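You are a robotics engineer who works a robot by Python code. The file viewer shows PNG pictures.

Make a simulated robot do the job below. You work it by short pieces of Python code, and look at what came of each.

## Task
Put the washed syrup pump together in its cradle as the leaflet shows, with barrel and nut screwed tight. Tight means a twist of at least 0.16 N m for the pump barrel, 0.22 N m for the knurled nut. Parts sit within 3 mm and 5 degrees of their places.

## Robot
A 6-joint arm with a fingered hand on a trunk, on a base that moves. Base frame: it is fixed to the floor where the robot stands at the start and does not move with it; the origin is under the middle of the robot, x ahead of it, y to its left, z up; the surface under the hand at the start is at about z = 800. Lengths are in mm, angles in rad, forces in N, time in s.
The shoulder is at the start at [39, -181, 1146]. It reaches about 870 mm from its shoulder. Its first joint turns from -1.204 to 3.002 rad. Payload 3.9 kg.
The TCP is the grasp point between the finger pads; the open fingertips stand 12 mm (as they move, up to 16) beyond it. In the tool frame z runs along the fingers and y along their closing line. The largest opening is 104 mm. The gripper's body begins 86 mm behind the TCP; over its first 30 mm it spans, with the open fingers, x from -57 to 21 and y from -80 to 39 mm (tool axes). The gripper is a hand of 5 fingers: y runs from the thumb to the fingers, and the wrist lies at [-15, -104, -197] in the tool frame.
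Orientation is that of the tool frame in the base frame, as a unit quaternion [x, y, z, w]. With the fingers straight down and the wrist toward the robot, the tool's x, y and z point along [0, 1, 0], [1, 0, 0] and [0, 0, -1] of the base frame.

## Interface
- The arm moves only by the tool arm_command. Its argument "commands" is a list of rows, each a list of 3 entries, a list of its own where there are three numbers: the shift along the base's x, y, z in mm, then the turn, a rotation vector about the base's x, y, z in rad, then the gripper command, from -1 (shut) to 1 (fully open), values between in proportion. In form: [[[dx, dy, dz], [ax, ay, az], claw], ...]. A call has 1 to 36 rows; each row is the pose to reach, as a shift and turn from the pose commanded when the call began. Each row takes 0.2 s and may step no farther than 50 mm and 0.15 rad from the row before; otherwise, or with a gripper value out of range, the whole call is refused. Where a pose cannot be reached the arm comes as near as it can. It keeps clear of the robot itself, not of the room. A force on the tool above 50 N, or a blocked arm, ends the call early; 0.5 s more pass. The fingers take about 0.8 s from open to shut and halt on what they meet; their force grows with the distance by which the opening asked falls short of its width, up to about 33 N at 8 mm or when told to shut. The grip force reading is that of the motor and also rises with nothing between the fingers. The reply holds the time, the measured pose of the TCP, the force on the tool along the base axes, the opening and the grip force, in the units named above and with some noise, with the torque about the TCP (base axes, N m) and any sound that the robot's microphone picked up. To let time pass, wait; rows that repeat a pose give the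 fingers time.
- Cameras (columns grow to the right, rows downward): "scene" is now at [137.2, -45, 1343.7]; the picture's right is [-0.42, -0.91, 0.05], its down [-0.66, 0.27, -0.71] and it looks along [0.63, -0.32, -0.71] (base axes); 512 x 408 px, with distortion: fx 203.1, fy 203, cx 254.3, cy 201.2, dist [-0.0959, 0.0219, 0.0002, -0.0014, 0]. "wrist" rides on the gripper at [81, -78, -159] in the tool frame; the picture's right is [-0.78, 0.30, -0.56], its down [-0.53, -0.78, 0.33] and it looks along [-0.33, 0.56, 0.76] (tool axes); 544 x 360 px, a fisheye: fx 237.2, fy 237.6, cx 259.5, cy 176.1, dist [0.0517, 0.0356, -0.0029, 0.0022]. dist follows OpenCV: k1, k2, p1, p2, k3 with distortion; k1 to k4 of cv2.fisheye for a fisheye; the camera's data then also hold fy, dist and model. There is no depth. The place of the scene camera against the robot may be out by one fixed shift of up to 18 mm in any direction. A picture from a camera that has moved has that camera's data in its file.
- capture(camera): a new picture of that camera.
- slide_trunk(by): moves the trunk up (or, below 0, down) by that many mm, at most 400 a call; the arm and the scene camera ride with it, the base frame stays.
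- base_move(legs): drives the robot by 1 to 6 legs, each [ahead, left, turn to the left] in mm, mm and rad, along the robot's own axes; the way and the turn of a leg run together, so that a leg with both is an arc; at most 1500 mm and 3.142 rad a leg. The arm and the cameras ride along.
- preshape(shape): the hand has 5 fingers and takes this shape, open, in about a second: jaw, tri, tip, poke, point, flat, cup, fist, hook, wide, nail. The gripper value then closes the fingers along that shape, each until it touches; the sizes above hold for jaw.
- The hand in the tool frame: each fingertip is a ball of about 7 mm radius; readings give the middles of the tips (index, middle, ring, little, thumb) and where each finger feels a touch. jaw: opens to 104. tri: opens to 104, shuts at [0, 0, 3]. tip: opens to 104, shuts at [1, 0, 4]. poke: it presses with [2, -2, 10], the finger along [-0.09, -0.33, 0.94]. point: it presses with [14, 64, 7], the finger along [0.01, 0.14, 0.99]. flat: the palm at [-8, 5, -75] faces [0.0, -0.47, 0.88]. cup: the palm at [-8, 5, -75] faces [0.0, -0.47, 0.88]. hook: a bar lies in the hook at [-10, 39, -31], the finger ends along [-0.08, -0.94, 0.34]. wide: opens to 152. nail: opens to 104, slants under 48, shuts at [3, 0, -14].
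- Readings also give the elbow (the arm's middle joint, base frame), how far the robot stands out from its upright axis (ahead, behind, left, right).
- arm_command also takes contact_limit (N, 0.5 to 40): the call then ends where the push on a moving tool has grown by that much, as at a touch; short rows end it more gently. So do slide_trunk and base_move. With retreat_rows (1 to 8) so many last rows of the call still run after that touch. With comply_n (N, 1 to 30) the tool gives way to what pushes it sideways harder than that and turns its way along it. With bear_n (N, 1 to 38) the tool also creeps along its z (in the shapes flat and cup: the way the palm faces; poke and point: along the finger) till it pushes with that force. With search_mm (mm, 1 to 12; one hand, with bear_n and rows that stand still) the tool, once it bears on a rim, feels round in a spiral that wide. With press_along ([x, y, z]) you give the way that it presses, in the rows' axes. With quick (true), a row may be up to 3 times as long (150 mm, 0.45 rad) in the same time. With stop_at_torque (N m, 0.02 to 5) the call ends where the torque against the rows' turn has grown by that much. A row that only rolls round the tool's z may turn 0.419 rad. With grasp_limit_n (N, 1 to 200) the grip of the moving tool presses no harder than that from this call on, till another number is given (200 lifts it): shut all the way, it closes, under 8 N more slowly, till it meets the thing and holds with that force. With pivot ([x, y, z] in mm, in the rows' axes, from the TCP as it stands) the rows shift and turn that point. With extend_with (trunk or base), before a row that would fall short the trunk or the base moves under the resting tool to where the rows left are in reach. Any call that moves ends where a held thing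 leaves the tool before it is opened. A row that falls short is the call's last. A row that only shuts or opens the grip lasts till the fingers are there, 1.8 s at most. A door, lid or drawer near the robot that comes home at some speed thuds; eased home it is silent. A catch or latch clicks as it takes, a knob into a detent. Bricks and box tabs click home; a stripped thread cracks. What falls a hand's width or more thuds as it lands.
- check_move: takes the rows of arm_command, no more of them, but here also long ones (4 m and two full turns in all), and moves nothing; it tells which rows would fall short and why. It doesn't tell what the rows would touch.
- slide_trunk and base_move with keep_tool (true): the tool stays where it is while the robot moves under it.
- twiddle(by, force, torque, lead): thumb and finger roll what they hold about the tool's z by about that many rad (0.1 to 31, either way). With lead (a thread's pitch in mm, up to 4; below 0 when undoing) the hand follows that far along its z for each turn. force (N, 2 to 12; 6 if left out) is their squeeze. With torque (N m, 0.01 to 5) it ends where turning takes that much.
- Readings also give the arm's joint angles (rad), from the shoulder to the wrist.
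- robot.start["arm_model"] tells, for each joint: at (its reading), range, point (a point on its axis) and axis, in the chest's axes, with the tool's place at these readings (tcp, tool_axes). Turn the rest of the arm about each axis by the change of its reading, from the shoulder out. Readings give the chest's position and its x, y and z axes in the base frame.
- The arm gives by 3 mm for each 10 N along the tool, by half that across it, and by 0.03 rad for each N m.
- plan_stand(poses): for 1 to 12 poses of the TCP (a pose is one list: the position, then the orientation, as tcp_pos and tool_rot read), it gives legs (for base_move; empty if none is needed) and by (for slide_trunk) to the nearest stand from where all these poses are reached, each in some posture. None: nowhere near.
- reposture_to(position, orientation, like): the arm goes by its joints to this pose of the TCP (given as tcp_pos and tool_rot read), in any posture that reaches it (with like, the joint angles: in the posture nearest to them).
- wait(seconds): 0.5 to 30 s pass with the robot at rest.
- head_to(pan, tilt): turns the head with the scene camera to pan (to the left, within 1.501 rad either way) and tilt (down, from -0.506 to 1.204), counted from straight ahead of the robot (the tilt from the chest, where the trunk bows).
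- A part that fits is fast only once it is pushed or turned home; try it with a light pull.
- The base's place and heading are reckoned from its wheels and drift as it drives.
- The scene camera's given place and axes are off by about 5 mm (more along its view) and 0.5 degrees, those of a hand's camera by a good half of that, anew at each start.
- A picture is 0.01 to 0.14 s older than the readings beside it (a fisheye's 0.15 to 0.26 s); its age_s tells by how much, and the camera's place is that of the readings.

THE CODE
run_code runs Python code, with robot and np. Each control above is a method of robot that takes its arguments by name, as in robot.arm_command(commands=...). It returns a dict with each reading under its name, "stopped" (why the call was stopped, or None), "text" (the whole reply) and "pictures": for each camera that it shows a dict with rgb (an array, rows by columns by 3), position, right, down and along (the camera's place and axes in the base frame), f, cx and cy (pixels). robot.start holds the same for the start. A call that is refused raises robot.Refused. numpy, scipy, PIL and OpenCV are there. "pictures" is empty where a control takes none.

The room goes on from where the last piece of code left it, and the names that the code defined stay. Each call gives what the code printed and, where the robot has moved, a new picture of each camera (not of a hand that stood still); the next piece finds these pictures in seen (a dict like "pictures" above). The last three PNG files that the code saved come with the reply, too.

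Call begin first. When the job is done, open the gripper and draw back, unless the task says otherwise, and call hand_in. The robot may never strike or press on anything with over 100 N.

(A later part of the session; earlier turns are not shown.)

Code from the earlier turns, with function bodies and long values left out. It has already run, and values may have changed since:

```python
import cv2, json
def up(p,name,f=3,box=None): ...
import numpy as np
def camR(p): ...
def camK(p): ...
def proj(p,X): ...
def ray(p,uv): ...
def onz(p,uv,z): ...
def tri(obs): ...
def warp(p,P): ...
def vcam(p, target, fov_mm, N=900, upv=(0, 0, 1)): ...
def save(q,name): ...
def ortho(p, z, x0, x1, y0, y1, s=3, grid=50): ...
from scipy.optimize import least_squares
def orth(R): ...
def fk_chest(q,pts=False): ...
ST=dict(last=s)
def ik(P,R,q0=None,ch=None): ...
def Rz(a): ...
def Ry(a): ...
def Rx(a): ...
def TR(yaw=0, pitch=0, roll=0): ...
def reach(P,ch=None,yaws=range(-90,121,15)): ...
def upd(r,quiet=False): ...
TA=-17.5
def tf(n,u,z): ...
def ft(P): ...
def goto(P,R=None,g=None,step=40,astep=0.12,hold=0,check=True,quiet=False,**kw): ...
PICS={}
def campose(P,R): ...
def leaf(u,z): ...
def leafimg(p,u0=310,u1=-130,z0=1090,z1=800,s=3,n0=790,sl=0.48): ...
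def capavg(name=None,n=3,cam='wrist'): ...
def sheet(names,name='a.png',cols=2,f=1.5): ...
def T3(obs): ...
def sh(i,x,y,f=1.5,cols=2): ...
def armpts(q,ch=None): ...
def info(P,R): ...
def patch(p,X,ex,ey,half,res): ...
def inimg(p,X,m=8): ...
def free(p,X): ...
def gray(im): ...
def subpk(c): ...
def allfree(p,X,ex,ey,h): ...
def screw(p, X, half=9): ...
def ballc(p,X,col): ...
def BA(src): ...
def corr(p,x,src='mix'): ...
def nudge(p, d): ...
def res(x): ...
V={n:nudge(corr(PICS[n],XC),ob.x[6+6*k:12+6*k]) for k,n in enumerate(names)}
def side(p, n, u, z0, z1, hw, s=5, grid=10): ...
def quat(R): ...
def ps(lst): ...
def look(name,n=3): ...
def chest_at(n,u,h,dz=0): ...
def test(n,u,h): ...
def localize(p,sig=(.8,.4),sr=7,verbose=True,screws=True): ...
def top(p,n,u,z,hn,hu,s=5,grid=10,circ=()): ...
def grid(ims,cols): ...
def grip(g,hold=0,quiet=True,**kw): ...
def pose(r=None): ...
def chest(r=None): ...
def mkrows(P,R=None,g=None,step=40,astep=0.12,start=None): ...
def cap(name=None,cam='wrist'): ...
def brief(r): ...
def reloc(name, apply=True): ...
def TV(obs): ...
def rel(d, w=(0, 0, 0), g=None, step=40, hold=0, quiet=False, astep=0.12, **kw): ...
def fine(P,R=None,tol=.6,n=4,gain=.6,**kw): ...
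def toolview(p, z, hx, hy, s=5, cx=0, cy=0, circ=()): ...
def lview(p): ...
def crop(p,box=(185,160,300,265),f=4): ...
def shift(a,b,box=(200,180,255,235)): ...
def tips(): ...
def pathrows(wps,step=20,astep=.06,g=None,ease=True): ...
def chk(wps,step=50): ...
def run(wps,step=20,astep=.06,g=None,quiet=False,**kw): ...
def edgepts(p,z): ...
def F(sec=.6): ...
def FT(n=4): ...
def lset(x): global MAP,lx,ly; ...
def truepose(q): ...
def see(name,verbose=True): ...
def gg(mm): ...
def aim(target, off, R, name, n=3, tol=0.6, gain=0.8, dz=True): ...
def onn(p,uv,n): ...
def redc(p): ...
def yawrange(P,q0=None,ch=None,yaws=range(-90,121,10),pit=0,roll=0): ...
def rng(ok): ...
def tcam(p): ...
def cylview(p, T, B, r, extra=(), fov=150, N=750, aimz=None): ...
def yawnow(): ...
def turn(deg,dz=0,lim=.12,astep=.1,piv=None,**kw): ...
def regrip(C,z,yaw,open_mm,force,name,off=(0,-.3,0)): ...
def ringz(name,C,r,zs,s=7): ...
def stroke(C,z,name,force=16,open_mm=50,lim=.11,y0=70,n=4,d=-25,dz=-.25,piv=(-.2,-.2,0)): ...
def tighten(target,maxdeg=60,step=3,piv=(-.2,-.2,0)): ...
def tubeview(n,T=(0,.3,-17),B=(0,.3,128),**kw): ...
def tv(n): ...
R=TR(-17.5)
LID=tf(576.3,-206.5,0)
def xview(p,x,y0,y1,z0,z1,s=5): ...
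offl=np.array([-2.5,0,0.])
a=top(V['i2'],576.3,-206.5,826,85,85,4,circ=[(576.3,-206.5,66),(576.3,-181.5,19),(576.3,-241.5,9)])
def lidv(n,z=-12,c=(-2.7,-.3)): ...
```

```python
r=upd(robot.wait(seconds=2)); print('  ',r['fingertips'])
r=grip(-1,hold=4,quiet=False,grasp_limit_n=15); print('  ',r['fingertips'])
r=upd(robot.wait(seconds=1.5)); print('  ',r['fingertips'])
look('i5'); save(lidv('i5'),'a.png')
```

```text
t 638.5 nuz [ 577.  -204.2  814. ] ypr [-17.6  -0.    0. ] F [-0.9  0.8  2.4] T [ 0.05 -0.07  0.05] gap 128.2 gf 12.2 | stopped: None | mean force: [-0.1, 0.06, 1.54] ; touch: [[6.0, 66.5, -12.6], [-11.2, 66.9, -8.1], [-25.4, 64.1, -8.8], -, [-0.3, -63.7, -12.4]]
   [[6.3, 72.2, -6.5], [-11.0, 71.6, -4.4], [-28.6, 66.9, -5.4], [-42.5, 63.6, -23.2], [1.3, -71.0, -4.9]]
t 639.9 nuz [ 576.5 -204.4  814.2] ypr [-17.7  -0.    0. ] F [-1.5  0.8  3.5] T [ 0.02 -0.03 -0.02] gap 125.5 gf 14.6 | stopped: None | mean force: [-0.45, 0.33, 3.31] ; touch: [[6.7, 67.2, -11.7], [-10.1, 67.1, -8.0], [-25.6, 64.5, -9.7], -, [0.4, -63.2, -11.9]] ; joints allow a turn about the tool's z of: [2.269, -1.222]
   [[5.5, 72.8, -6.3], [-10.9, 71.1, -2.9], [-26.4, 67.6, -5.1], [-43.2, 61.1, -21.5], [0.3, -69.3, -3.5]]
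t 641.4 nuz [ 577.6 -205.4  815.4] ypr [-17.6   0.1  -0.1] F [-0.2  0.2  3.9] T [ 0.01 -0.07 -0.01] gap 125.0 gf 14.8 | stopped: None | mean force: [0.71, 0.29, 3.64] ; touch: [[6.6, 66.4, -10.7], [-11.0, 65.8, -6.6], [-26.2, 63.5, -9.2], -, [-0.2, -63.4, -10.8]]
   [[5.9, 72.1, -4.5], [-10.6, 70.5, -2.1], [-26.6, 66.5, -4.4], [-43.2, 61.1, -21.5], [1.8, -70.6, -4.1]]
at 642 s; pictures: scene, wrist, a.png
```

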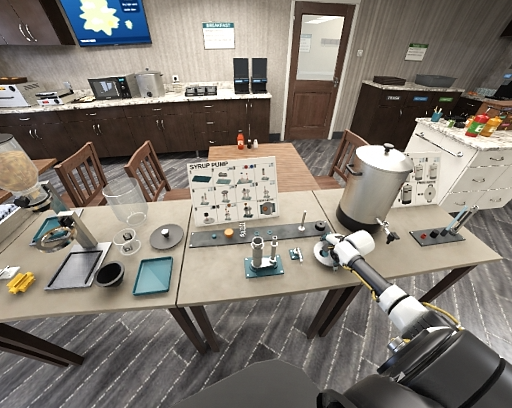

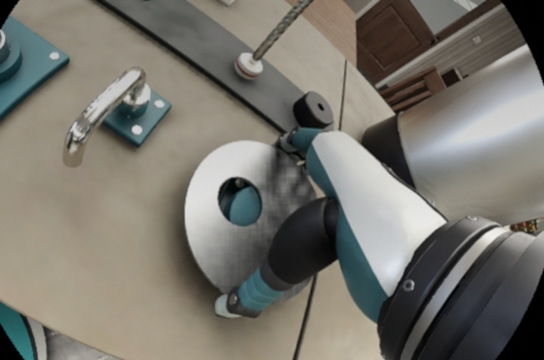

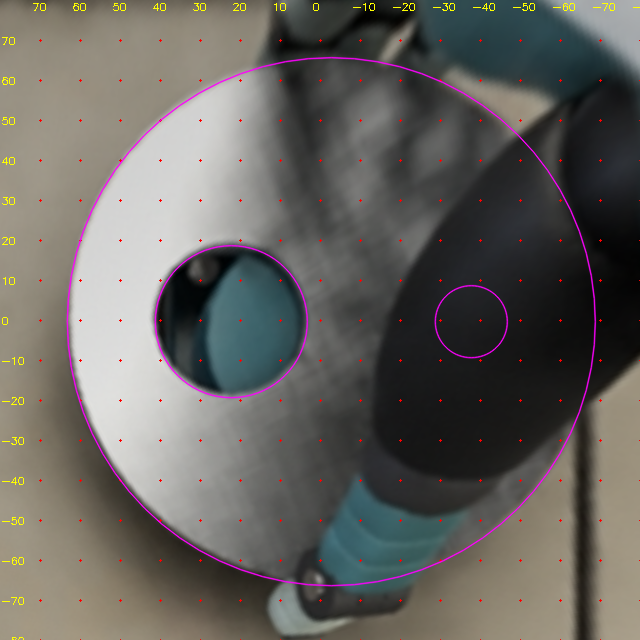

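```python
r=rel((0,0,9),step=2,hold=2); look('i6'); 
ims=[lidv('i6',-10.5)]
for k in range(2):
    r=upd(robot.wait(seconds=3)); look(f'i{7+k}'); ims.append(lidv(f'i{7+k}',-10.5))
r=upd(robot.arm_command(commands=[[[0,0,z],[0,0,0],-1.] for z in (8,16,8,0,8,16,8,0,0)])); look('i9'); ims.append(lidv('i9',-10.5)); print(r['fingertips'])
save(grid(ims,2),'a.png')
```

```text
t 643.8 nuz [ 575.5 -204.2  827.1] ypr [-17.7  -0.   -0.3] F [ 0.8  0.4 10.7] T [-0.03  0.29 -0.02] gap 114.8 gf 14.6 | stopped: None | mean force: [1.01, 0.03, 7.27] ; touch: [[5.6, 52.3, -17.3], -, -, -, [-4.4, -55.9, 7.0]] ; joints allow a turn about the tool's z of: [2.269, -1.222]
t 647.3 nuz [ 574.4 -204.9  827.8] ypr [-17.8  -1.5  -0.2] F [-1.4  1.1 10.9] T [-0.05  0.99 -0.08] gap 64.3 gf 14.6 | stopped: None | mean force: [-0.98, 0.86, 9.95] ; touch: [[8.3, 38.9, -26.5], [-10.2, 29.0, 5.7], -, -, [-2.9, -44.8, 9.2]]
t 650.8 nuz [ 574.4 -204.9  827.8] ypr [-17.8  -1.5  -0.2] F [-1.7  0.5 10.5] T [-0.07  1.04 -0.08] gap 63.7 gf 14.8 | stopped: None | mean force: [-1.12, 1.12, 11.08] ; touch: [[8.0, 39.1, -26.9], [-10.5, 29.9, 4.5], -, -, [-2.7, -44.2, 8.6]]
t 653.5 nuz [ 578.7 -200.8  834.1] ypr [-17.7  -1.6  -0.4] F [ 3.2  2.4 19.9] T [-0.17  1.31 -0.09] gap 46.3 gf 15.2 | stopped: None | touch: [[7.0, 35.1, -17.3], [-10.4, 37.8, -19.7], [-26.7, 35.6, -17.1], -, [-6.0, -35.1, 10.1]] ; joints allow a turn about the tool's z of: [2.269, -1.222]
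[[7.5, 32.3, 4.0], [-11.6, 26.1, 2.2], [-26.8, 27.9, -0.5], [-42.7, 41.7, -12.1], [-2.2, -32.6, 3.2]]
at 654 s; pictures: scene, wrist, a.png
```

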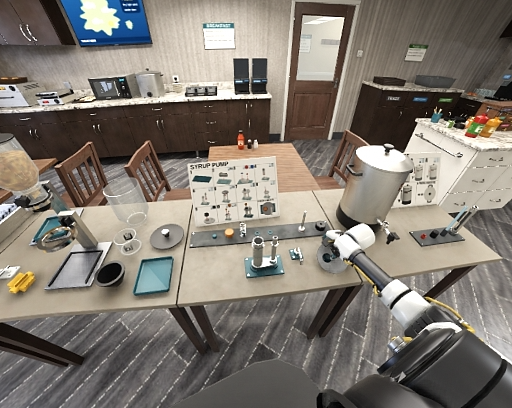

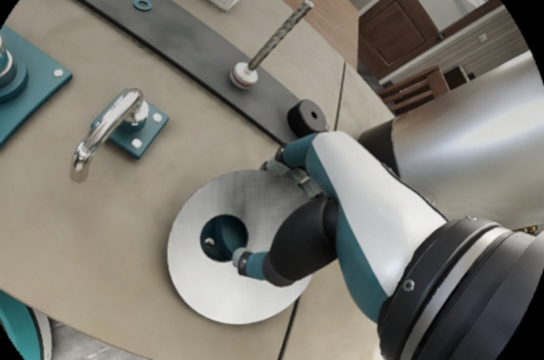

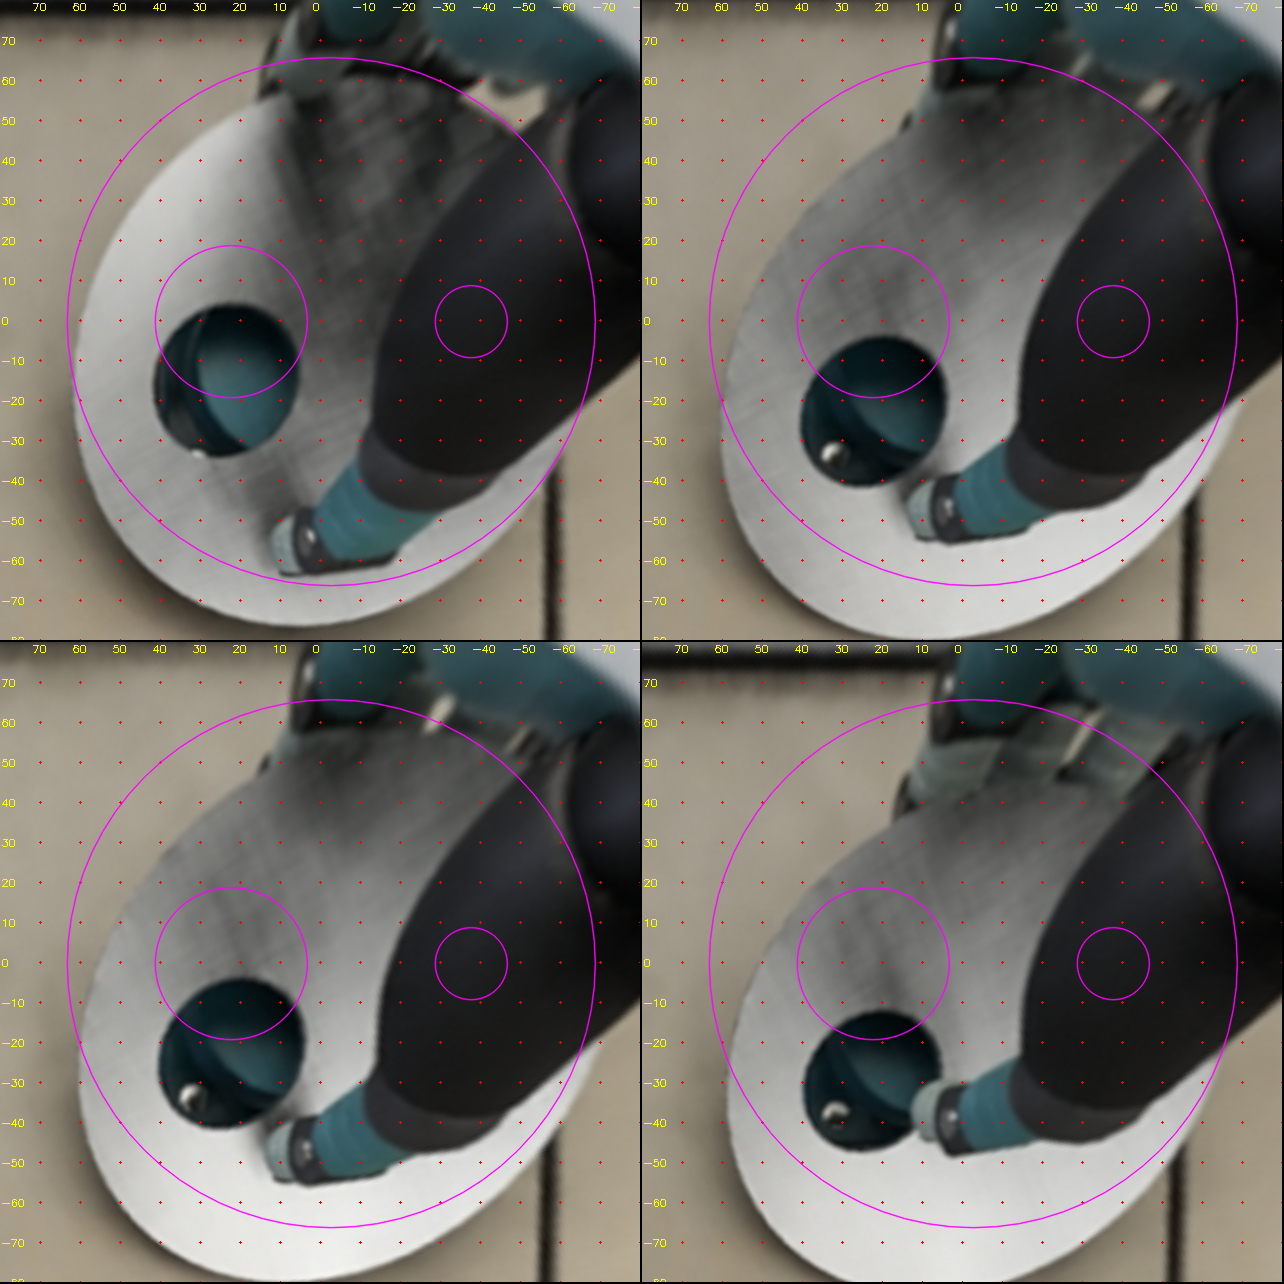

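```python
rows=[[[0,0,z],[0,0,0],g] for z,g in ((1,-.3),(3,-.26),(5,-.22),(7,-.18),(9,-.14),(11,-.1),(13,-.05),(15,0),(15,0))]
r=upd(robot.arm_command(commands=rows,grasp_limit_n=3)); ST['g']=0
look('i10')
```

```text
t 655.8 nuz [ 576.4 -203.6  836.9] ypr [-17.7  -0.1  -0.1] F [-0.6 -0.9 -0.5] T [0.02 0.02 0.  ] gap 77.1 gf 0.1 | stopped: None | joints allow a turn about the tool's z of: [2.269, -1.222]
at 656 s; pictures: scene, wrist
```

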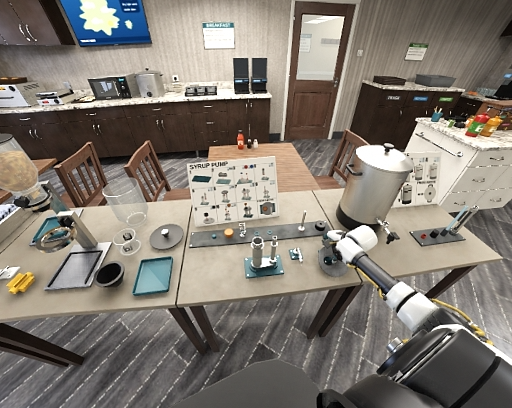

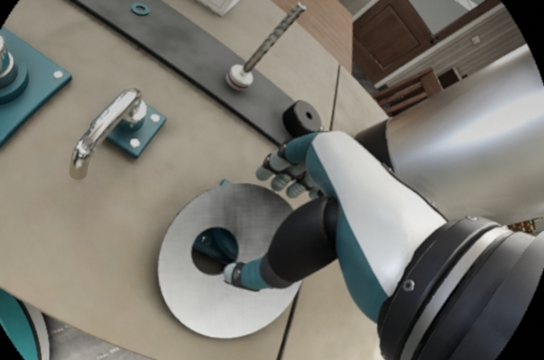

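```python
r=rel((0,0,50),step=12)
r=goto(tf(590,-250,900),TR(-17.5),g=.3,hold=1); P,Rr=see('i11')
r=goto(tf(620,-170,915),TR(-65),hold=1); P,Rr=see('i12')
r=goto(tf(560,-235,900),TR(25),hold=1); P,Rr=see('i13')
sheet(['i11','i12','i13'])
```

```text
t 657.8 nuz [ 577.4 -203.1  886.7] ypr [-17.7   0.   -0.2] F [-0.1 -0.3  1.2] T [-0.03  0.01  0.01] gap 77.1 gf 0.0 | stopped: None | joints allow a turn about the tool's z of: [2.618, -1.571]
t 658.8 nuz [ 589.7 -250.1  900. ] ypr [-17.7  -0.1  -0.1] F [-0.3 -0.9 -0.3] T [-0.05  0.05 -0.01] gap 94.3 gf 0.1 | stopped: None | joints allow a turn about the tool's z of: [2.269, -1.222]
no landmarks
  seen tcp [ 590.4 -249.6  900.2] ypr [-17.63   0.    -0.  ] minus reading [0.7 0.7 0.4]
t 661.7 nuz [ 620.5 -171.1  915.9] ypr [-64.6  -0.1   0.2] F [ 0.3 -0.1 -0.3] T [ 0.   -0.04 -0.01] gap 94.3 gf 0.1 | stopped: None | joints allow a turn about the tool's z of: [1.396, -2.269]
no landmarks
  seen tcp [ 619.6 -171.4  915.3] ypr [-64.42  -0.06   0.23] minus reading [-0.8 -0.1 -0.5]
t 665.5 nuz [ 557.8 -235.3  901.5] ypr [24.9  0.2 -0.1] F [-1.2  0.1 -0.3] T [ 0.04 -0.02 -0.01] gap 94.3 gf 0.0 | stopped: None | joints allow a turn about the tool's z of: [0.175, -0.873]
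loc: leaflet 36 screws 1 shift(n,u,z) [ 0.8  0.5 -0.4] rot deg [-0.    0.07 -0.01] rms 0.08
  seen tcp [ 558.7 -234.9  901. ] ypr [24.85  0.1  -0.15] minus reading [ 1.1  0.5 -0.4]
at 666 s; pictures: scene, wrist, a.png
```

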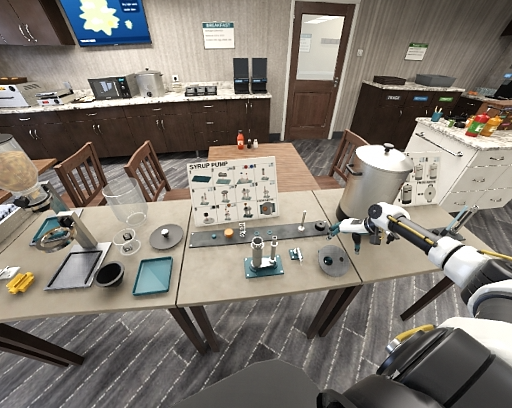

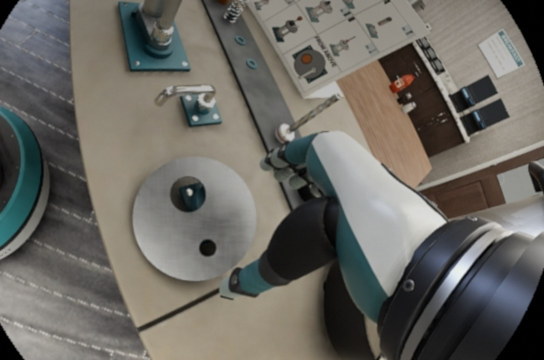

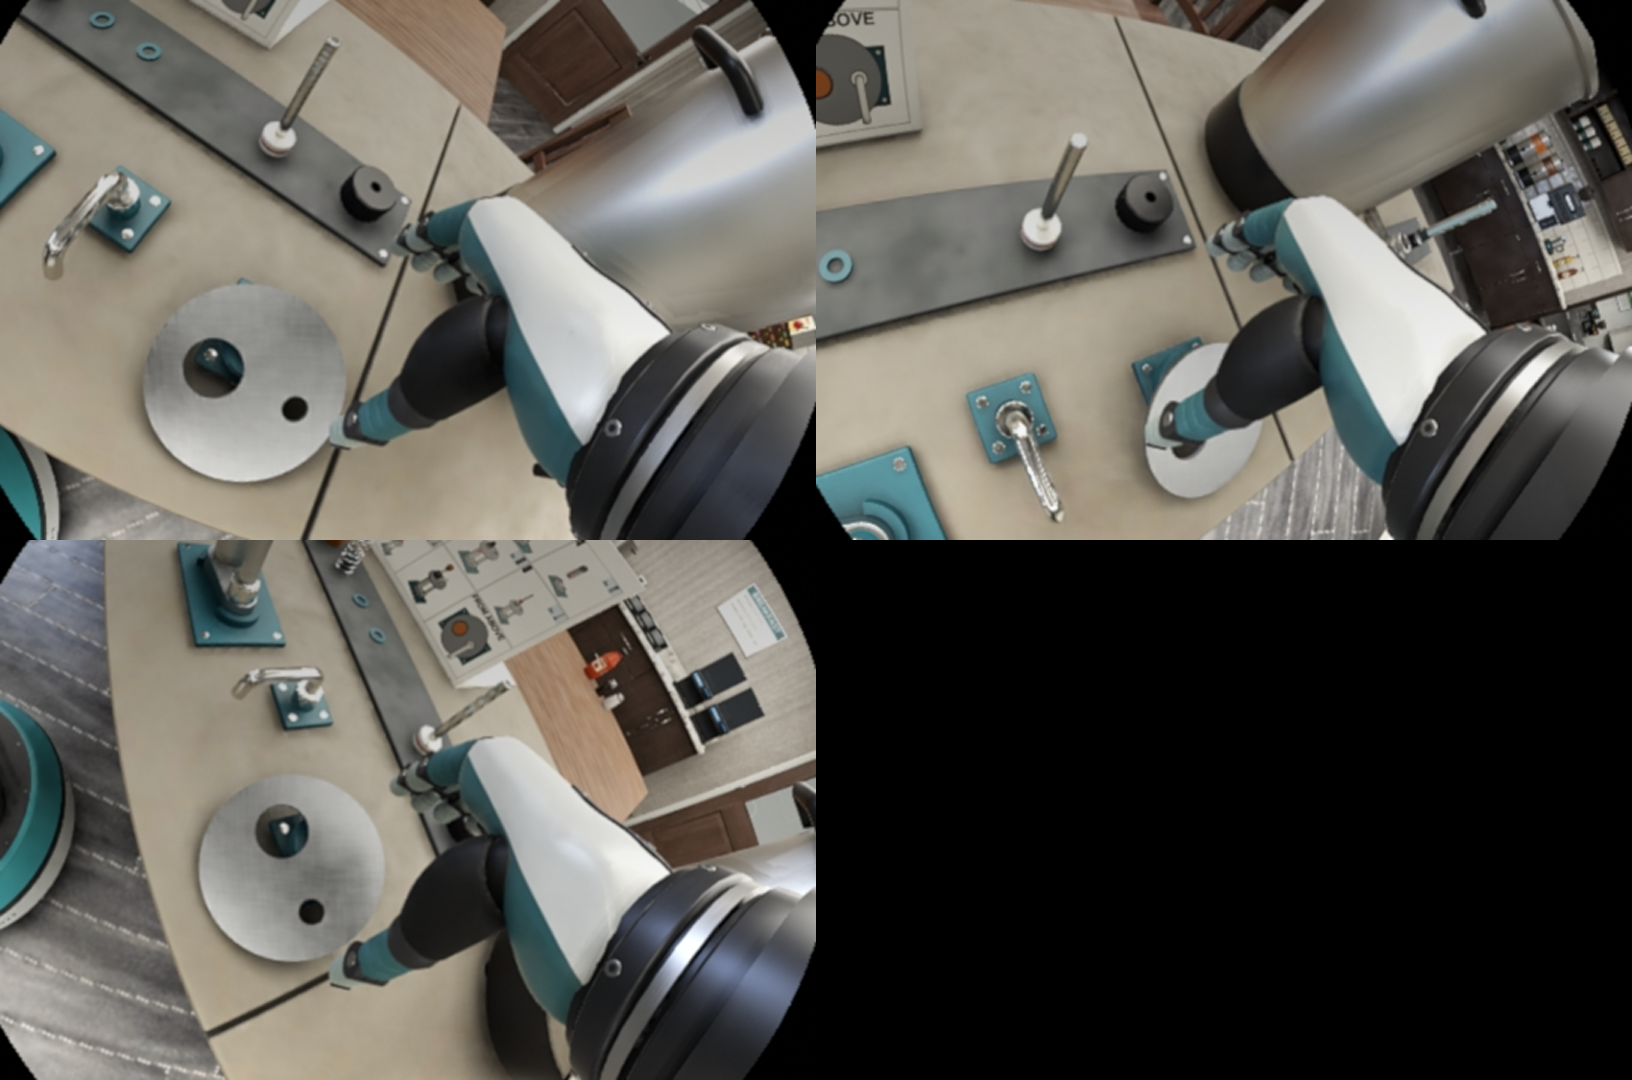

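```python
from scipy.ndimage import map_coordinates
def circ3(c,r,n=48,z=0,a0=0,a1=360):
    th=np.radians(np.linspace(a0,a1,n,endpoint=False)); N=np.stack([np.cos(th),np.sin(th),0*th],1)
    return np.array([c[0],c[1],z])+r*N,N
def edgefit(views,model,x0,posef,rng_=(5,2.5,1.5),minq=4,prior=None,masks=None):
    Pm,Nm=model; x=np.array(x0,float)
    for sr in rng_:
        O=[]
        for k,p in enumerate(views):
            t,R_=posef(x); X=Pm@R_.T+t; uv=proj(p,X); n2=proj(p,X+Nm@R_.T*.5)-uv; 
            T2=proj(p,X+np.cross([0,0,1.],Nm)@R_.T*.5)-uv; nn=np.stack([T2[:,1],-T2[:,0]],1); nn/=np.linalg.norm(nn,axis=1)[:,None]+1e-9
            im=np.asarray(p['rgb'],float); ss=np.arange(-sr-.5,sr+.51,.25)
            for i in range(len(X)):
                if not(6<uv[i,0]<538 and 6<uv[i,1]<354): continue
                if masks and masks[k] is not None and masks[k][int(uv[i,1]),int(uv[i,0])]: continue
                L=uv[i]+ss[:,None]*nn[i]; v=np.stack([map_coordinates(im[...,c],[L[:,1],L[:,0]],order=1) for c in range(3)],1)
                v=np.c_[v.mean(1),2.5*(v[:,0]-v[:,2])]
                g=np.linalg.norm(v[4:]-v[:-4],axis=1); j=g.argmax()
                if g[j]>minq and 0<j<len(g)-1:
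                    w=g[max(0,j-2):j+3]; sj=(ss[2:-2][max(0,j-2):j+3]*w**4).sum()/(w**4).sum(); O.append((k,i,uv[i]+sj*nn[i],nn[i]))
        def f(x):
            t,R_=posef(x); X=Pm@R_.T+t; U=[proj(p,X) for p in views]
            e=np.array([(U[k][i]-q)@n for k,i,q,n in O]); return e if prior is None else np.r_[e,(x-x0)*prior]
        o=least_squares(f,x,loss='cauchy',f_scale=.4); x=o.x
    print('fit',x.round(2),'n',len(O),'med',np.median(abs(o.fun)).round(2))
    return x
def draw(p,X,f=3,box=None):
    im=cv2.resize(np.asarray(p['rgb']),None,fx=f,fy=f,interpolation=cv2.INTER_CUBIC); uv=proj(p,X)
    for u,v in uv: cv2.circle(im,(int(((u+.5)*f-.5)*16),int(((v+.5)*f-.5)*16)),16,(255,0,255),-1,cv2.LINE_AA,4)
    a=np.clip((uv.min(0)-12)*f,0,None).astype(int); b=((uv.max(0)+12)*f).astype(int)
    return im[a[1]:b[1],a[0]:b[0]]
LIDM=[np.vstack(a) for a in zip(circ3((0,0),66,72),circ3((0,25),18.8,36),circ3((0,-35),9,20))]
def lidpose(x): return tf(*x[:3]),Rz(TA)@Rx(x[3])@Ry(x[4])@Rz(x[5])
print(TV([('i11',sh(0,213,368)),('i13',sh(2,282,831))]),TV([('i11',sh(0,295,408)),('i13',sh(2,312,911))]))
xL=edgefit([V['i11'],V['i13'],V['i10']],LIDM,[541,-202,826,0,-19,0],lidpose,rng_=(9,6,3,1.5))
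t,R_=lidpose(xL); save(grid([draw(V[n],LIDM[0]@R_.T+t) for n in ('i11','i12','i13')],3),'a.png')
```

```text
(array([ 541.2, -186.3,  825.6]), [[0.6, -0.1], [-0.4, -0.3]]) (array([ 542.3, -246.1,  823.3]), [[0.3, -0.1], [-0.3, -0.1]])
fit [ 541.26 -211.81  824.51    1.94  -17.59    0.51] n 341 med 0.28
at 666 s; pictures: a.png
```

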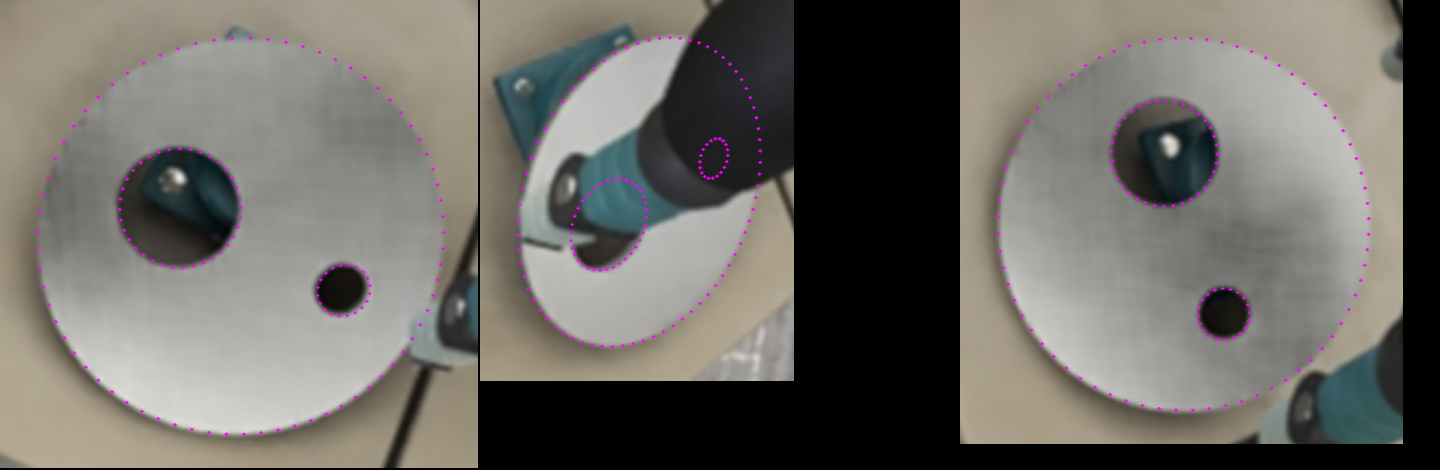

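```python
cp,cR=chest(); print(ST['last']['trunk travel left (down, up)'],ft(np.r_[ST['last']['robot x, y, heading'][:2],0]))
Rg=TR(72.5)
for dn,du,dz in [(0,-100,0),(20,-130,0),(0,-130,-40),(0,-160,-40),(-20,-160,-40),(20,-100,-40),(0,-130,-80)]:
    ch=(cp+tf(dn,du,dz),cR); out=[]
    for P in (tf(490,-212,814),tf(540,-212,814),tf(576,-212,822),tf(576,-212,900),tf(570,-100,1000),tf(567,42,990),tf(567,42,960)):
        q,e=ik(P,Rg,[0.4,.8,0,1.5,1.2,-1.3,-.5],ch); out.append(f'{e:.0f}(q4 {q[3]:.1f},q6 {q[5]:.2f})')
    print((dn,du,dz),out)
print('table edge',ft(onz(V['i13'],sh(2,150,880),800)),ft(onz(V['i13'],sh(2,205,1030),800)))
```

```text
[-423.0, 34.0] [ 24.411 189.617   0.   ]
(0, -100, 0) ['0(q4 1.4,q6 -1.40)', '0(q4 1.1,q6 -1.52)', '0(q4 0.8,q6 -1.57)', '0(q4 1.2,q6 -1.66)', '0(q4 1.6,q6 -1.78)', '0(q4 1.7,q6 -1.89)', '0(q4 1.6,q6 -1.84)']
(20, -130, 0) ['0(q4 1.5,q6 -1.35)', '0(q4 1.3,q6 -1.48)', '0(q4 1.1,q6 -1.54)', '0(q4 1.4,q6 -1.61)', '0(q4 1.8,q6 -1.78)', '0(q4 1.7,q6 -1.92)', '0(q4 1.7,q6 -1.86)']
(0, -130, -40) ['0(q4 1.6,q6 -1.40)', '0(q4 1.3,q6 -1.54)', '0(q4 1.1,q6 -1.61)', '0(q4 1.4,q6 -1.69)', '0(q4 1.7,q6 -1.87)', '0(q4 1.7,q6 -1.98)', '0(q4 1.6,q6 -1.92)']
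(0, -160, -40) ['0(q4 1.6,q6 -1.42)', '0(q4 1.4,q6 -1.55)', '0(q4 1.2,q6 -1.61)', '0(q4 1.4,q6 -1.70)', '0(q4 1.7,q6 -1.90)', '0(q4 1.6,q6 -1.98)', '0(q4 1.6,q6 -1.92)']
(-20, -160, -40) ['0(q4 1.5,q6 -1.48)', '0(q4 1.3,q6 -1.58)', '0(q4 1.1,q6 -1.62)', '0(q4 1.3,q6 -1.73)', '0(q4 1.6,q6 -1.92)', '0(q4 1.5,q6 -1.95)', '0(q4 1.5,q6 -1.89)']
(20, -100, -40) ['0(q4 1.6,q6 -1.30)', '0(q4 1.4,q6 -1.49)', '0(q4 1.2,q6 -1.59)', '0(q4 1.4,q6 -1.64)', '0(q4 1.8,q6 -1.78)', '0(q4 1.8,q6 -1.98)', '0(q4 1.8,q6 -1.92)']
(0, -130, -80) ['0(q4 1.7,q6 -1.37)', '0(q4 1.5,q6 -1.56)', '0(q4 1.3,q6 -1.66)', '0(q4 1.4,q6 -1.73)', '0(q4 1.7,q6 -1.92)', '7(q4 1.7,q6 -2.01)', '0(q4 1.7,q6 -2.00)']
table edge [ 448.155 -189.791  800.   ] [ 447.615 -294.334  800.   ]
at 666 s; pictures: none, as the robot has not moved
```

```python
r=run([(tf(555,-220,950),TR(20)),(tf(545,-100,960),TR(20))],step=30,astep=.1)
upd(robot.preshape(shape='tip'),True); ST['g']=1
d=tf(10,-115,0); r=upd(robot.base_move(legs=[[d[0],d[1],0]]))
r=goto(tf(545,-140,950),TR(20),hold=1)
reloc('i14')
r=run([(tf(500,-200,900),TR(50)),(tf(485,-211,865),Rg)],step=20,astep=.08)
P,Rr=see('i15')
xL=edgefit([V['i15']],LIDM,xL,lidpose,prior=np.array([.1,.1,3,3,3,.3]))
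up(cap(None,'scene'),'a.png',5,(230,150,430,310))
```

```text
NOT MOVED would fall short: row 3, 4, 5 (row 3: the arm can't take that pose from this posture; short by 40.0 mm and 0.0 rad; another posture of the arm reaches the last pose; with extend_with the robot looks for a place from which the rows are in reach)
t 668.9 nuz [ 567.3 -348.7  900.4] ypr [24.8  0.2 -0.1] F [-0.   0.1 -0.7] T [0.01 0.01 0.02] gap 99.8 gf 0.1 | stopped: None | 
t 671.4 nuz [ 545.9 -138.9  951.9] ypr [20.1  0.  -0.3] F [-0.2  0.6 -0.1] T [-0.01 -0.    0.01] gap 99.8 gf 0.0 | stopped: None | joints allow a turn about the tool's z of: [2.094, -1.396]
loc: leaflet 77 screws 2 shift(n,u,z) [ 1.8 -0.5 -0.9] rot deg [ 0.06 -0.   -0.17] rms 0.07
t 675.6 nuz [ 484.  -210.5  861.6] ypr [72.3 -0.3  0.2] F [-0.3  0.4  0.5] T [-0.01 -0.03 -0.01] gap 99.8 gf 0.0 | stopped: None | joints allow a turn about the tool's z of: [3.316, -0.698]
loc: leaflet 112 screws 1 shift(n,u,z) [-0.4  1.7  0. ] rot deg [0.03 0.02 0.  ] rms 0.1
  seen tcp [ 483.6 -209.2  862.2] ypr [72.37 -0.28  0.11] minus reading [-0.6  1.3  0.6]
fit [ 541.7  -211.49  824.52    1.94  -17.65    0.05] n 72 med 0.19
at 676 s; pictures: scene, wrist, a.png
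```

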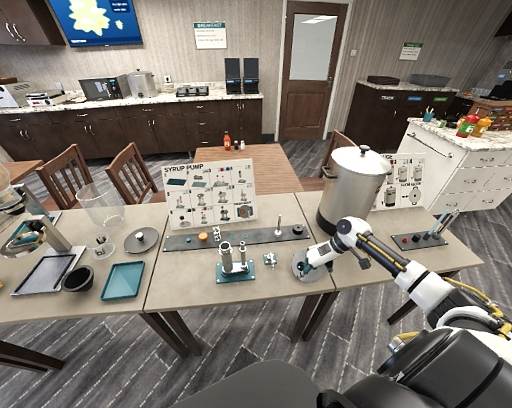

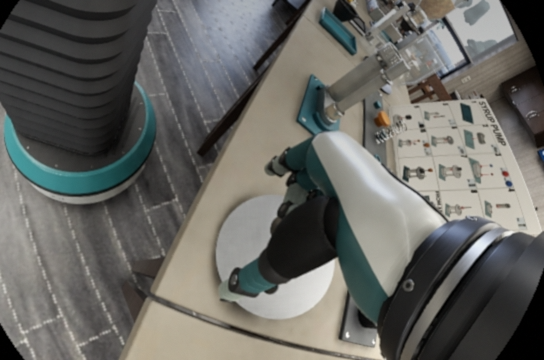

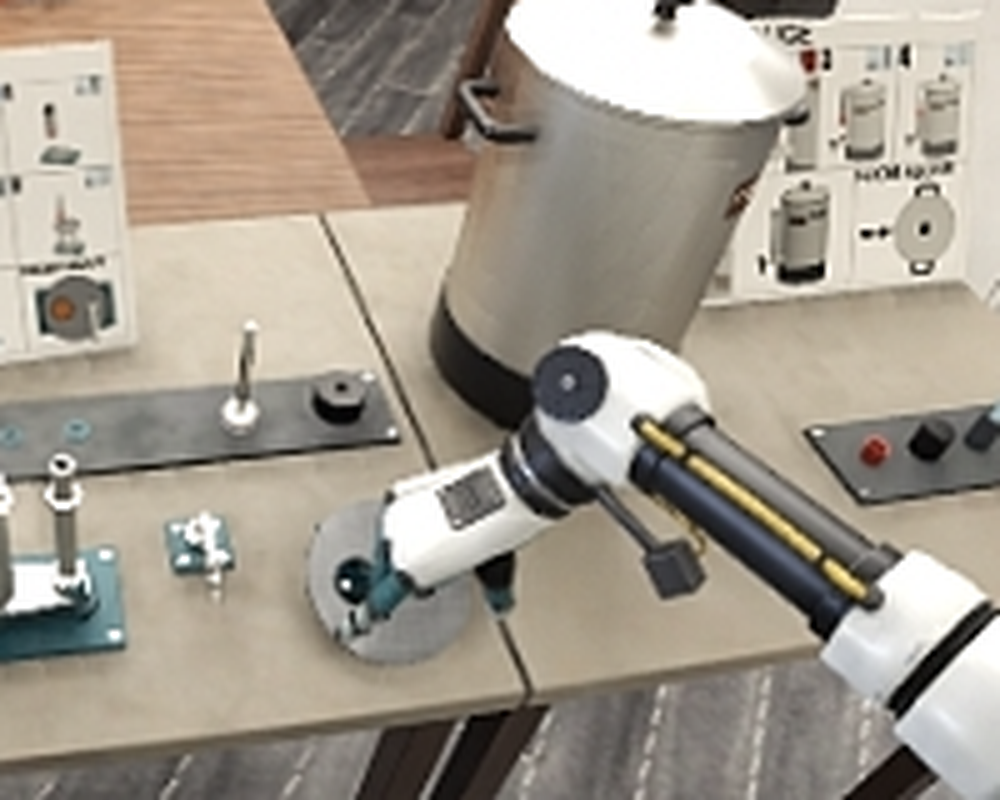

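```python
class Halt(Exception): pass
_run,_goto=run,goto
def run(*a,**k):
    r=_run(*a,**k)
    if r is None: raise Halt('not moved')
    if r['stopped'] and 'contact_limit' not in k: raise Halt(r['stopped'])
    return r
def goto(*a,**k):
    r=_goto(*a,**k)
    if r is None: raise Halt('not moved')
    if r['stopped'] and 'contact_limit' not in k: raise Halt(r['stopped'])
    return r
r=rel((2,-1.5,-46),step=8,contact_limit=3)
if r['stopped']: raise Halt('touch')
r=rel((28,0,0),step=4,contact_limit=7,hold=1); print(FT(2))
P,Rr=see('i16')
```

```text
t 678.4 nuz [ 486.9 -211.   818.3] ypr [72.3 -0.3  0.2] F [-0.1  0.1 -0.1] T [-0.   -0.03 -0.01] gap 99.8 gf 0.0 | stopped: None | joints allow a turn about the tool's z of: [3.491, -0.873]
t 680.5 nuz [ 515.5 -213.3  816.9] ypr [72.3 -0.3  0.2] F [-0.5  0.5 -0.3] T [-0.04  0.02  0.  ] gap 96.5 gf 0.0 | stopped: None | touch: [[-1.6, 50.8, -5.8], -, -, -, [-1.9, -60.5, 7.8]] ; joints allow a turn about the tool's z of: [3.665, -0.873]
(array([-0.58,  0.11,  0.78]), array([-0.01 , -0.019,  0.01 ]))
loc: leaflet 113 screws 1 shift(n,u,z) [-1.   2.6  0.5] rot deg [ 0.1  -0.01  0.03] rms 0.09
  seen tcp [ 514.1 -210.7  816.7] ypr [72.41 -0.17  0.16] minus reading [-1.3  2.8  0. ]
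at 682 s; pictures: scene, wrist
```

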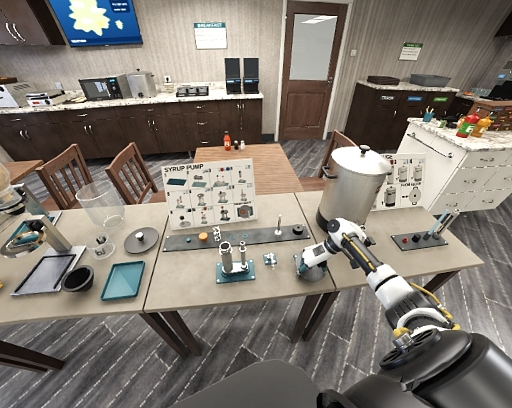

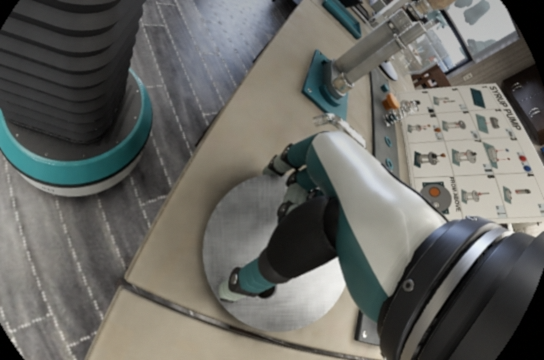

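```python
def fitlid(names,inits,**kw):
    best=None
    for x0 in inits:
        x=edgefit([V[n] for n in names],LIDM,x0,lidpose,rng_=(10,6,3,1.5),**kw)
        best=x
    return best
pts=[(205,250),(215,210),(240,183),(210,280),(235,315),(280,331),(320,320),(343,290)]
def f(x):
    t,R_=lidpose(np.r_[x,0]); X=circ3((0,0),66,720)[0]@R_.T+t; U=proj(V['i16'],X)
    return np.r_[[np.linalg.norm(U-p,axis=1).min() for p in np.array(pts)],.05*(x[2]-824)]
for x0 in ([550,-215,824,10,-15],[545,-212,824,0,-18],[550,-215,824,15,-5]):
    o=least_squares(f,x0,diff_step=1e-3); print(o.x,np.abs(o.fun).max())
up(V['i16'],'a.png',4,(170,140,380,350))
up(cap(None,'scene'),'b.png',8,(270,220,370,300))
```

```text
[ 545.776 -223.717  824.616    3.541  -14.006] 0.7874910699053942
[ 545.429 -223.864  825.745    3.522  -12.926] 0.9858258096530379
[ 545.552 -223.927  826.016    7.241  -14.197] 1.2006489986626228
at 684 s; pictures: a.png, b.png
```

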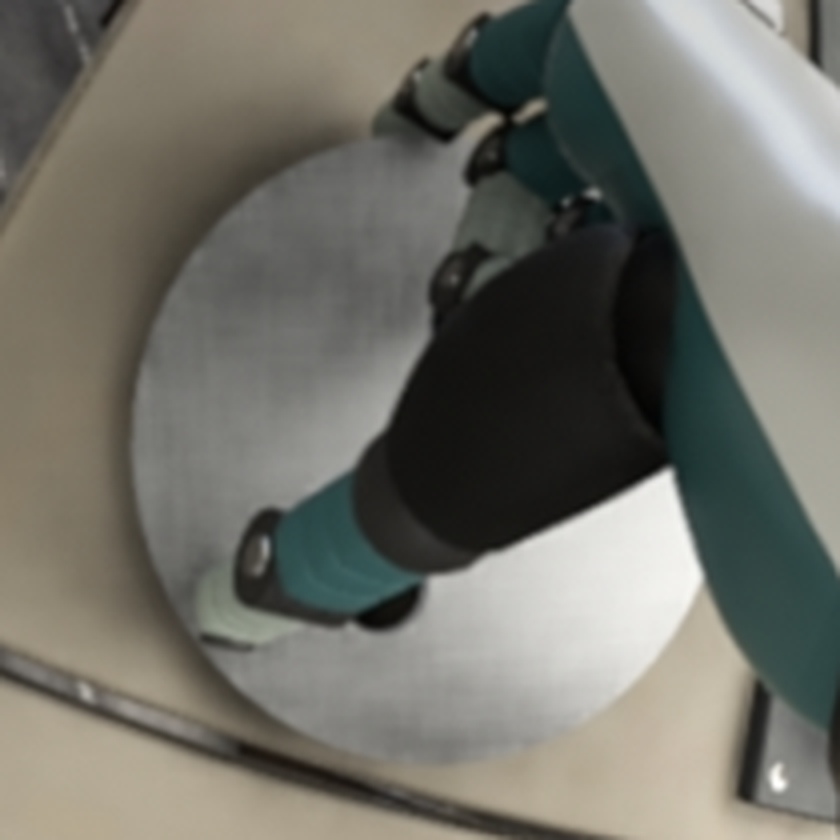

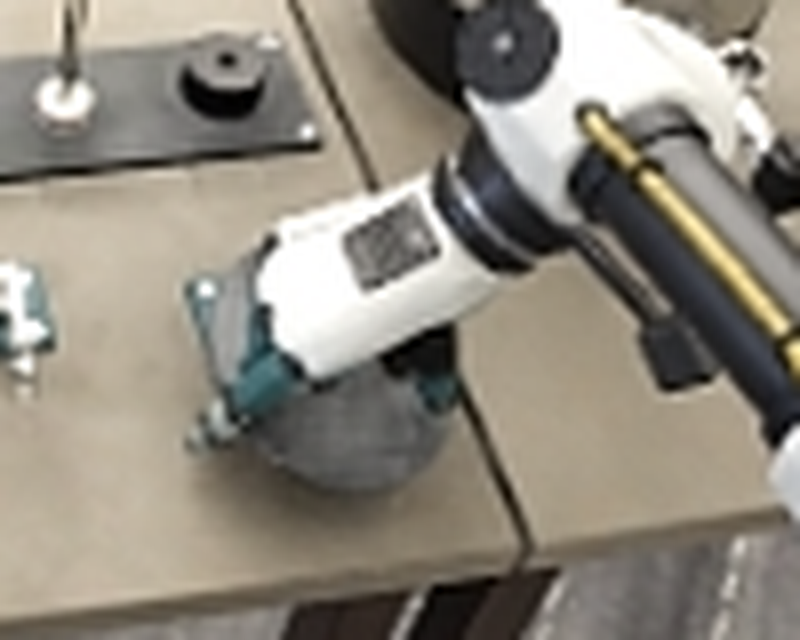

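```python
r=rel((-3,0,50),step=8)
r=run([(tf(520,-205,900),TR(60)),(tf(560,-225,900),TR(0))],step=20,astep=.1)
upd(robot.preshape(shape='tri'),True); ST['g']=1
P,Rr=see('i17')
r=goto(tf(590,-270,900),TR(-5),hold=1); P,Rr=see('i18')
sheet(['i17','i18'])
sc=cap('sc2','scene')
save(grid([vcam(PICS['sc1'],tf(600,-438,920),200,500)['rgb'],vcam(PICS['s1'],tf(600,-438,920),200,500)['rgb'],vcam(sc,tf(600,-438,920),200,500)['rgb']],3),'b.png')
```

```text
t 686.0 nuz [ 512.1 -211.8  866. ] ypr [72.3 -0.3  0.2] F [-0.2 -0.3 -0.2] T [0.01 0.03 0.02] gap 104.1 gf 0.0 | stopped: None | joints allow a turn about the tool's z of: [3.316, -0.698]
t 689.5 nuz [ 560.1 -224.8  899.7] ypr [-0.   0.6  0.2] F [ 0.4  0.5 -0.8] T [ 0.    0.   -0.03] gap 104.1 gf 0.0 | stopped: None | joints allow a turn about the tool's z of: [2.094, -1.745]
loc: leaflet 1 screws 2 shift(n,u,z) [-0.9 -0.2  0.3] rot deg [0.01 0.   0.  ] rms 0.14
  seen tcp [ 558.7 -224.9  900.1] ypr [0.27 0.51 0.15] minus reading [-1.6 -0.1  0.2]
t 692.0 nuz [ 587.9 -269.2  901.8] ypr [-4.9 -0.5 -0.3] F [0.5 0.6 0.3] T [-0.01  0.03  0.02] gap 103.0 gf 0.1 | stopped: None | joints allow a turn about the tool's z of: [2.443, -1.745]
no landmarks
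  seen tcp [ 588.7 -269.3  901. ] ypr [-4.89 -0.42 -0.31] minus reading [ 0.6  0.1 -0.4]
at 692 s; pictures: scene, wrist, a.png, b.png
```

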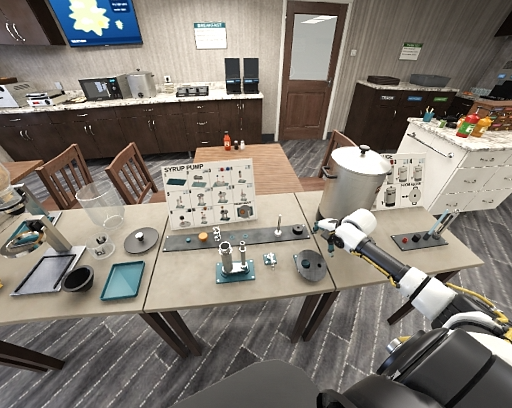

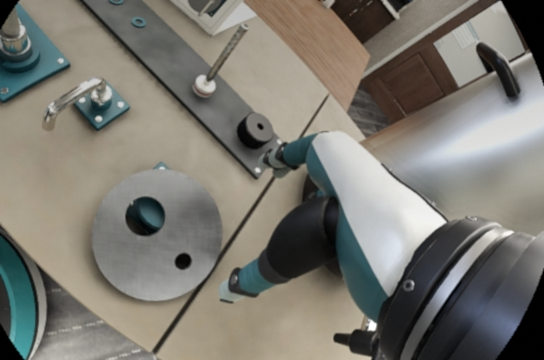

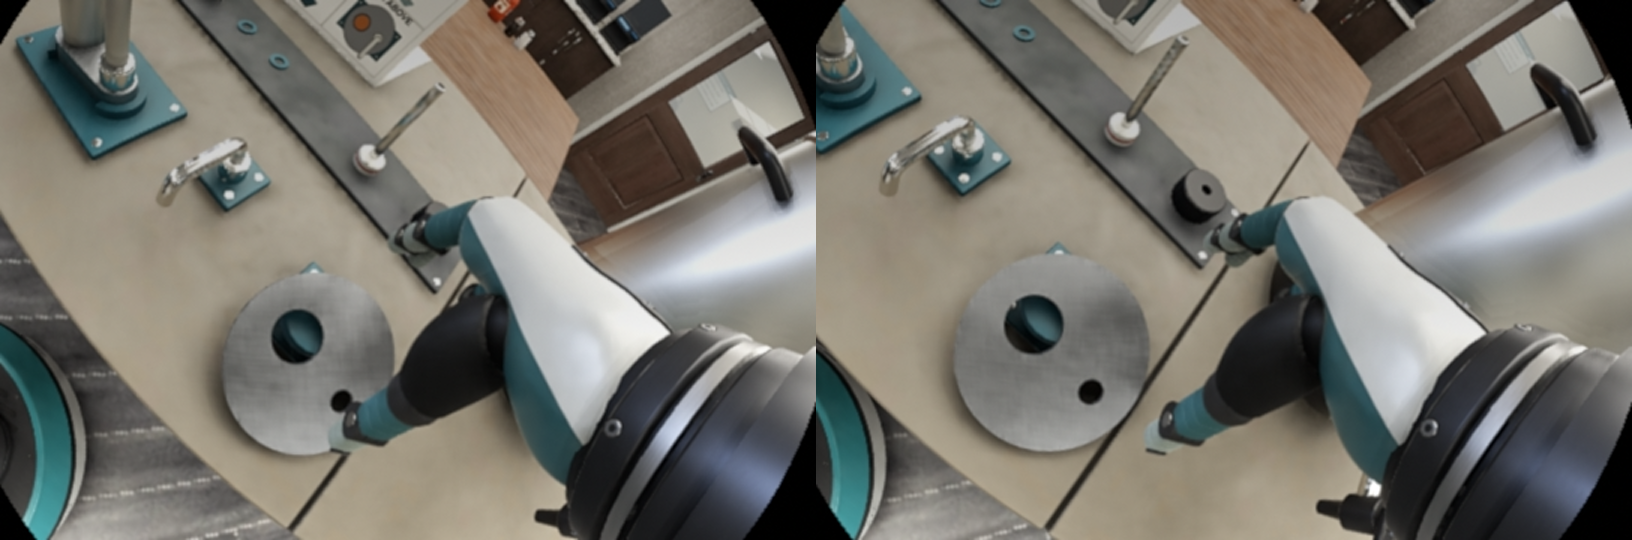

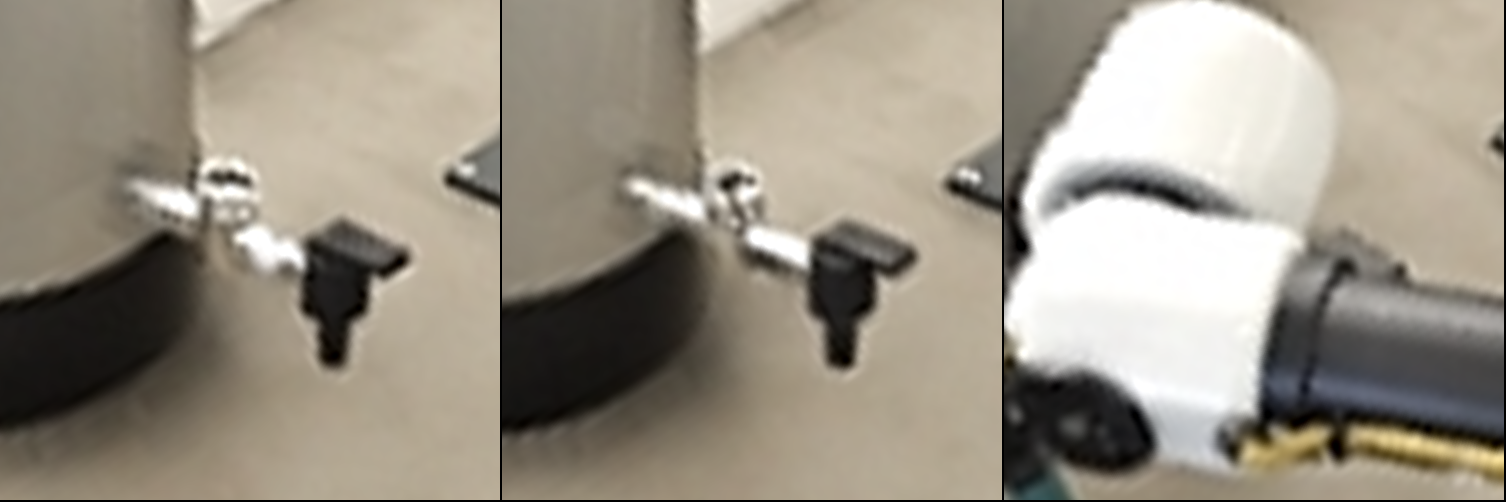

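```python
hb,_=tri([(V['i17'],sh(0,297,336)),(V['i18'],sh(1,1033,324))]); hs,_=tri([(V['i17'],sh(0,341,401)),(V['i18'],sh(1,1091,392))]); print(ft(hb),ft(hs))
xL=edgefit([V['i17'],V['i18']],LIDM,[546,-223,825,8,-15,0],lidpose,rng_=(9,6,3,1.5))
t,R_=lidpose(xL); save(grid([draw(V[n],LIDM[0]@R_.T+t) for n in ('i17','i18')],2),'a.png')
print('normal',ft(R_[:,2]),'big hole',ft(t+R_@[0,25,0]))
print('tap nozzle',TV([('i17',sh(0,537,515)),('i18',sh(1,1319,507)),('v17',sh(2,511,989))]))
```

```text
[ 547.642 -202.505  828.585] [ 542.738 -262.478  810.773]
fit [ 545.38 -227.61  822.41   10.76  -11.49   -6.34] n 237 med 0.27
normal [-0.199 -0.183  0.963] big hole [ 548.08  -203.302  827.583]
tap nozzle (array([ 561.3, -455.1,  863.2]), [[0.2, 0.4], [0.4, -0.4], [-0.4, 0.2]])
at 692 s; pictures: a.png
```

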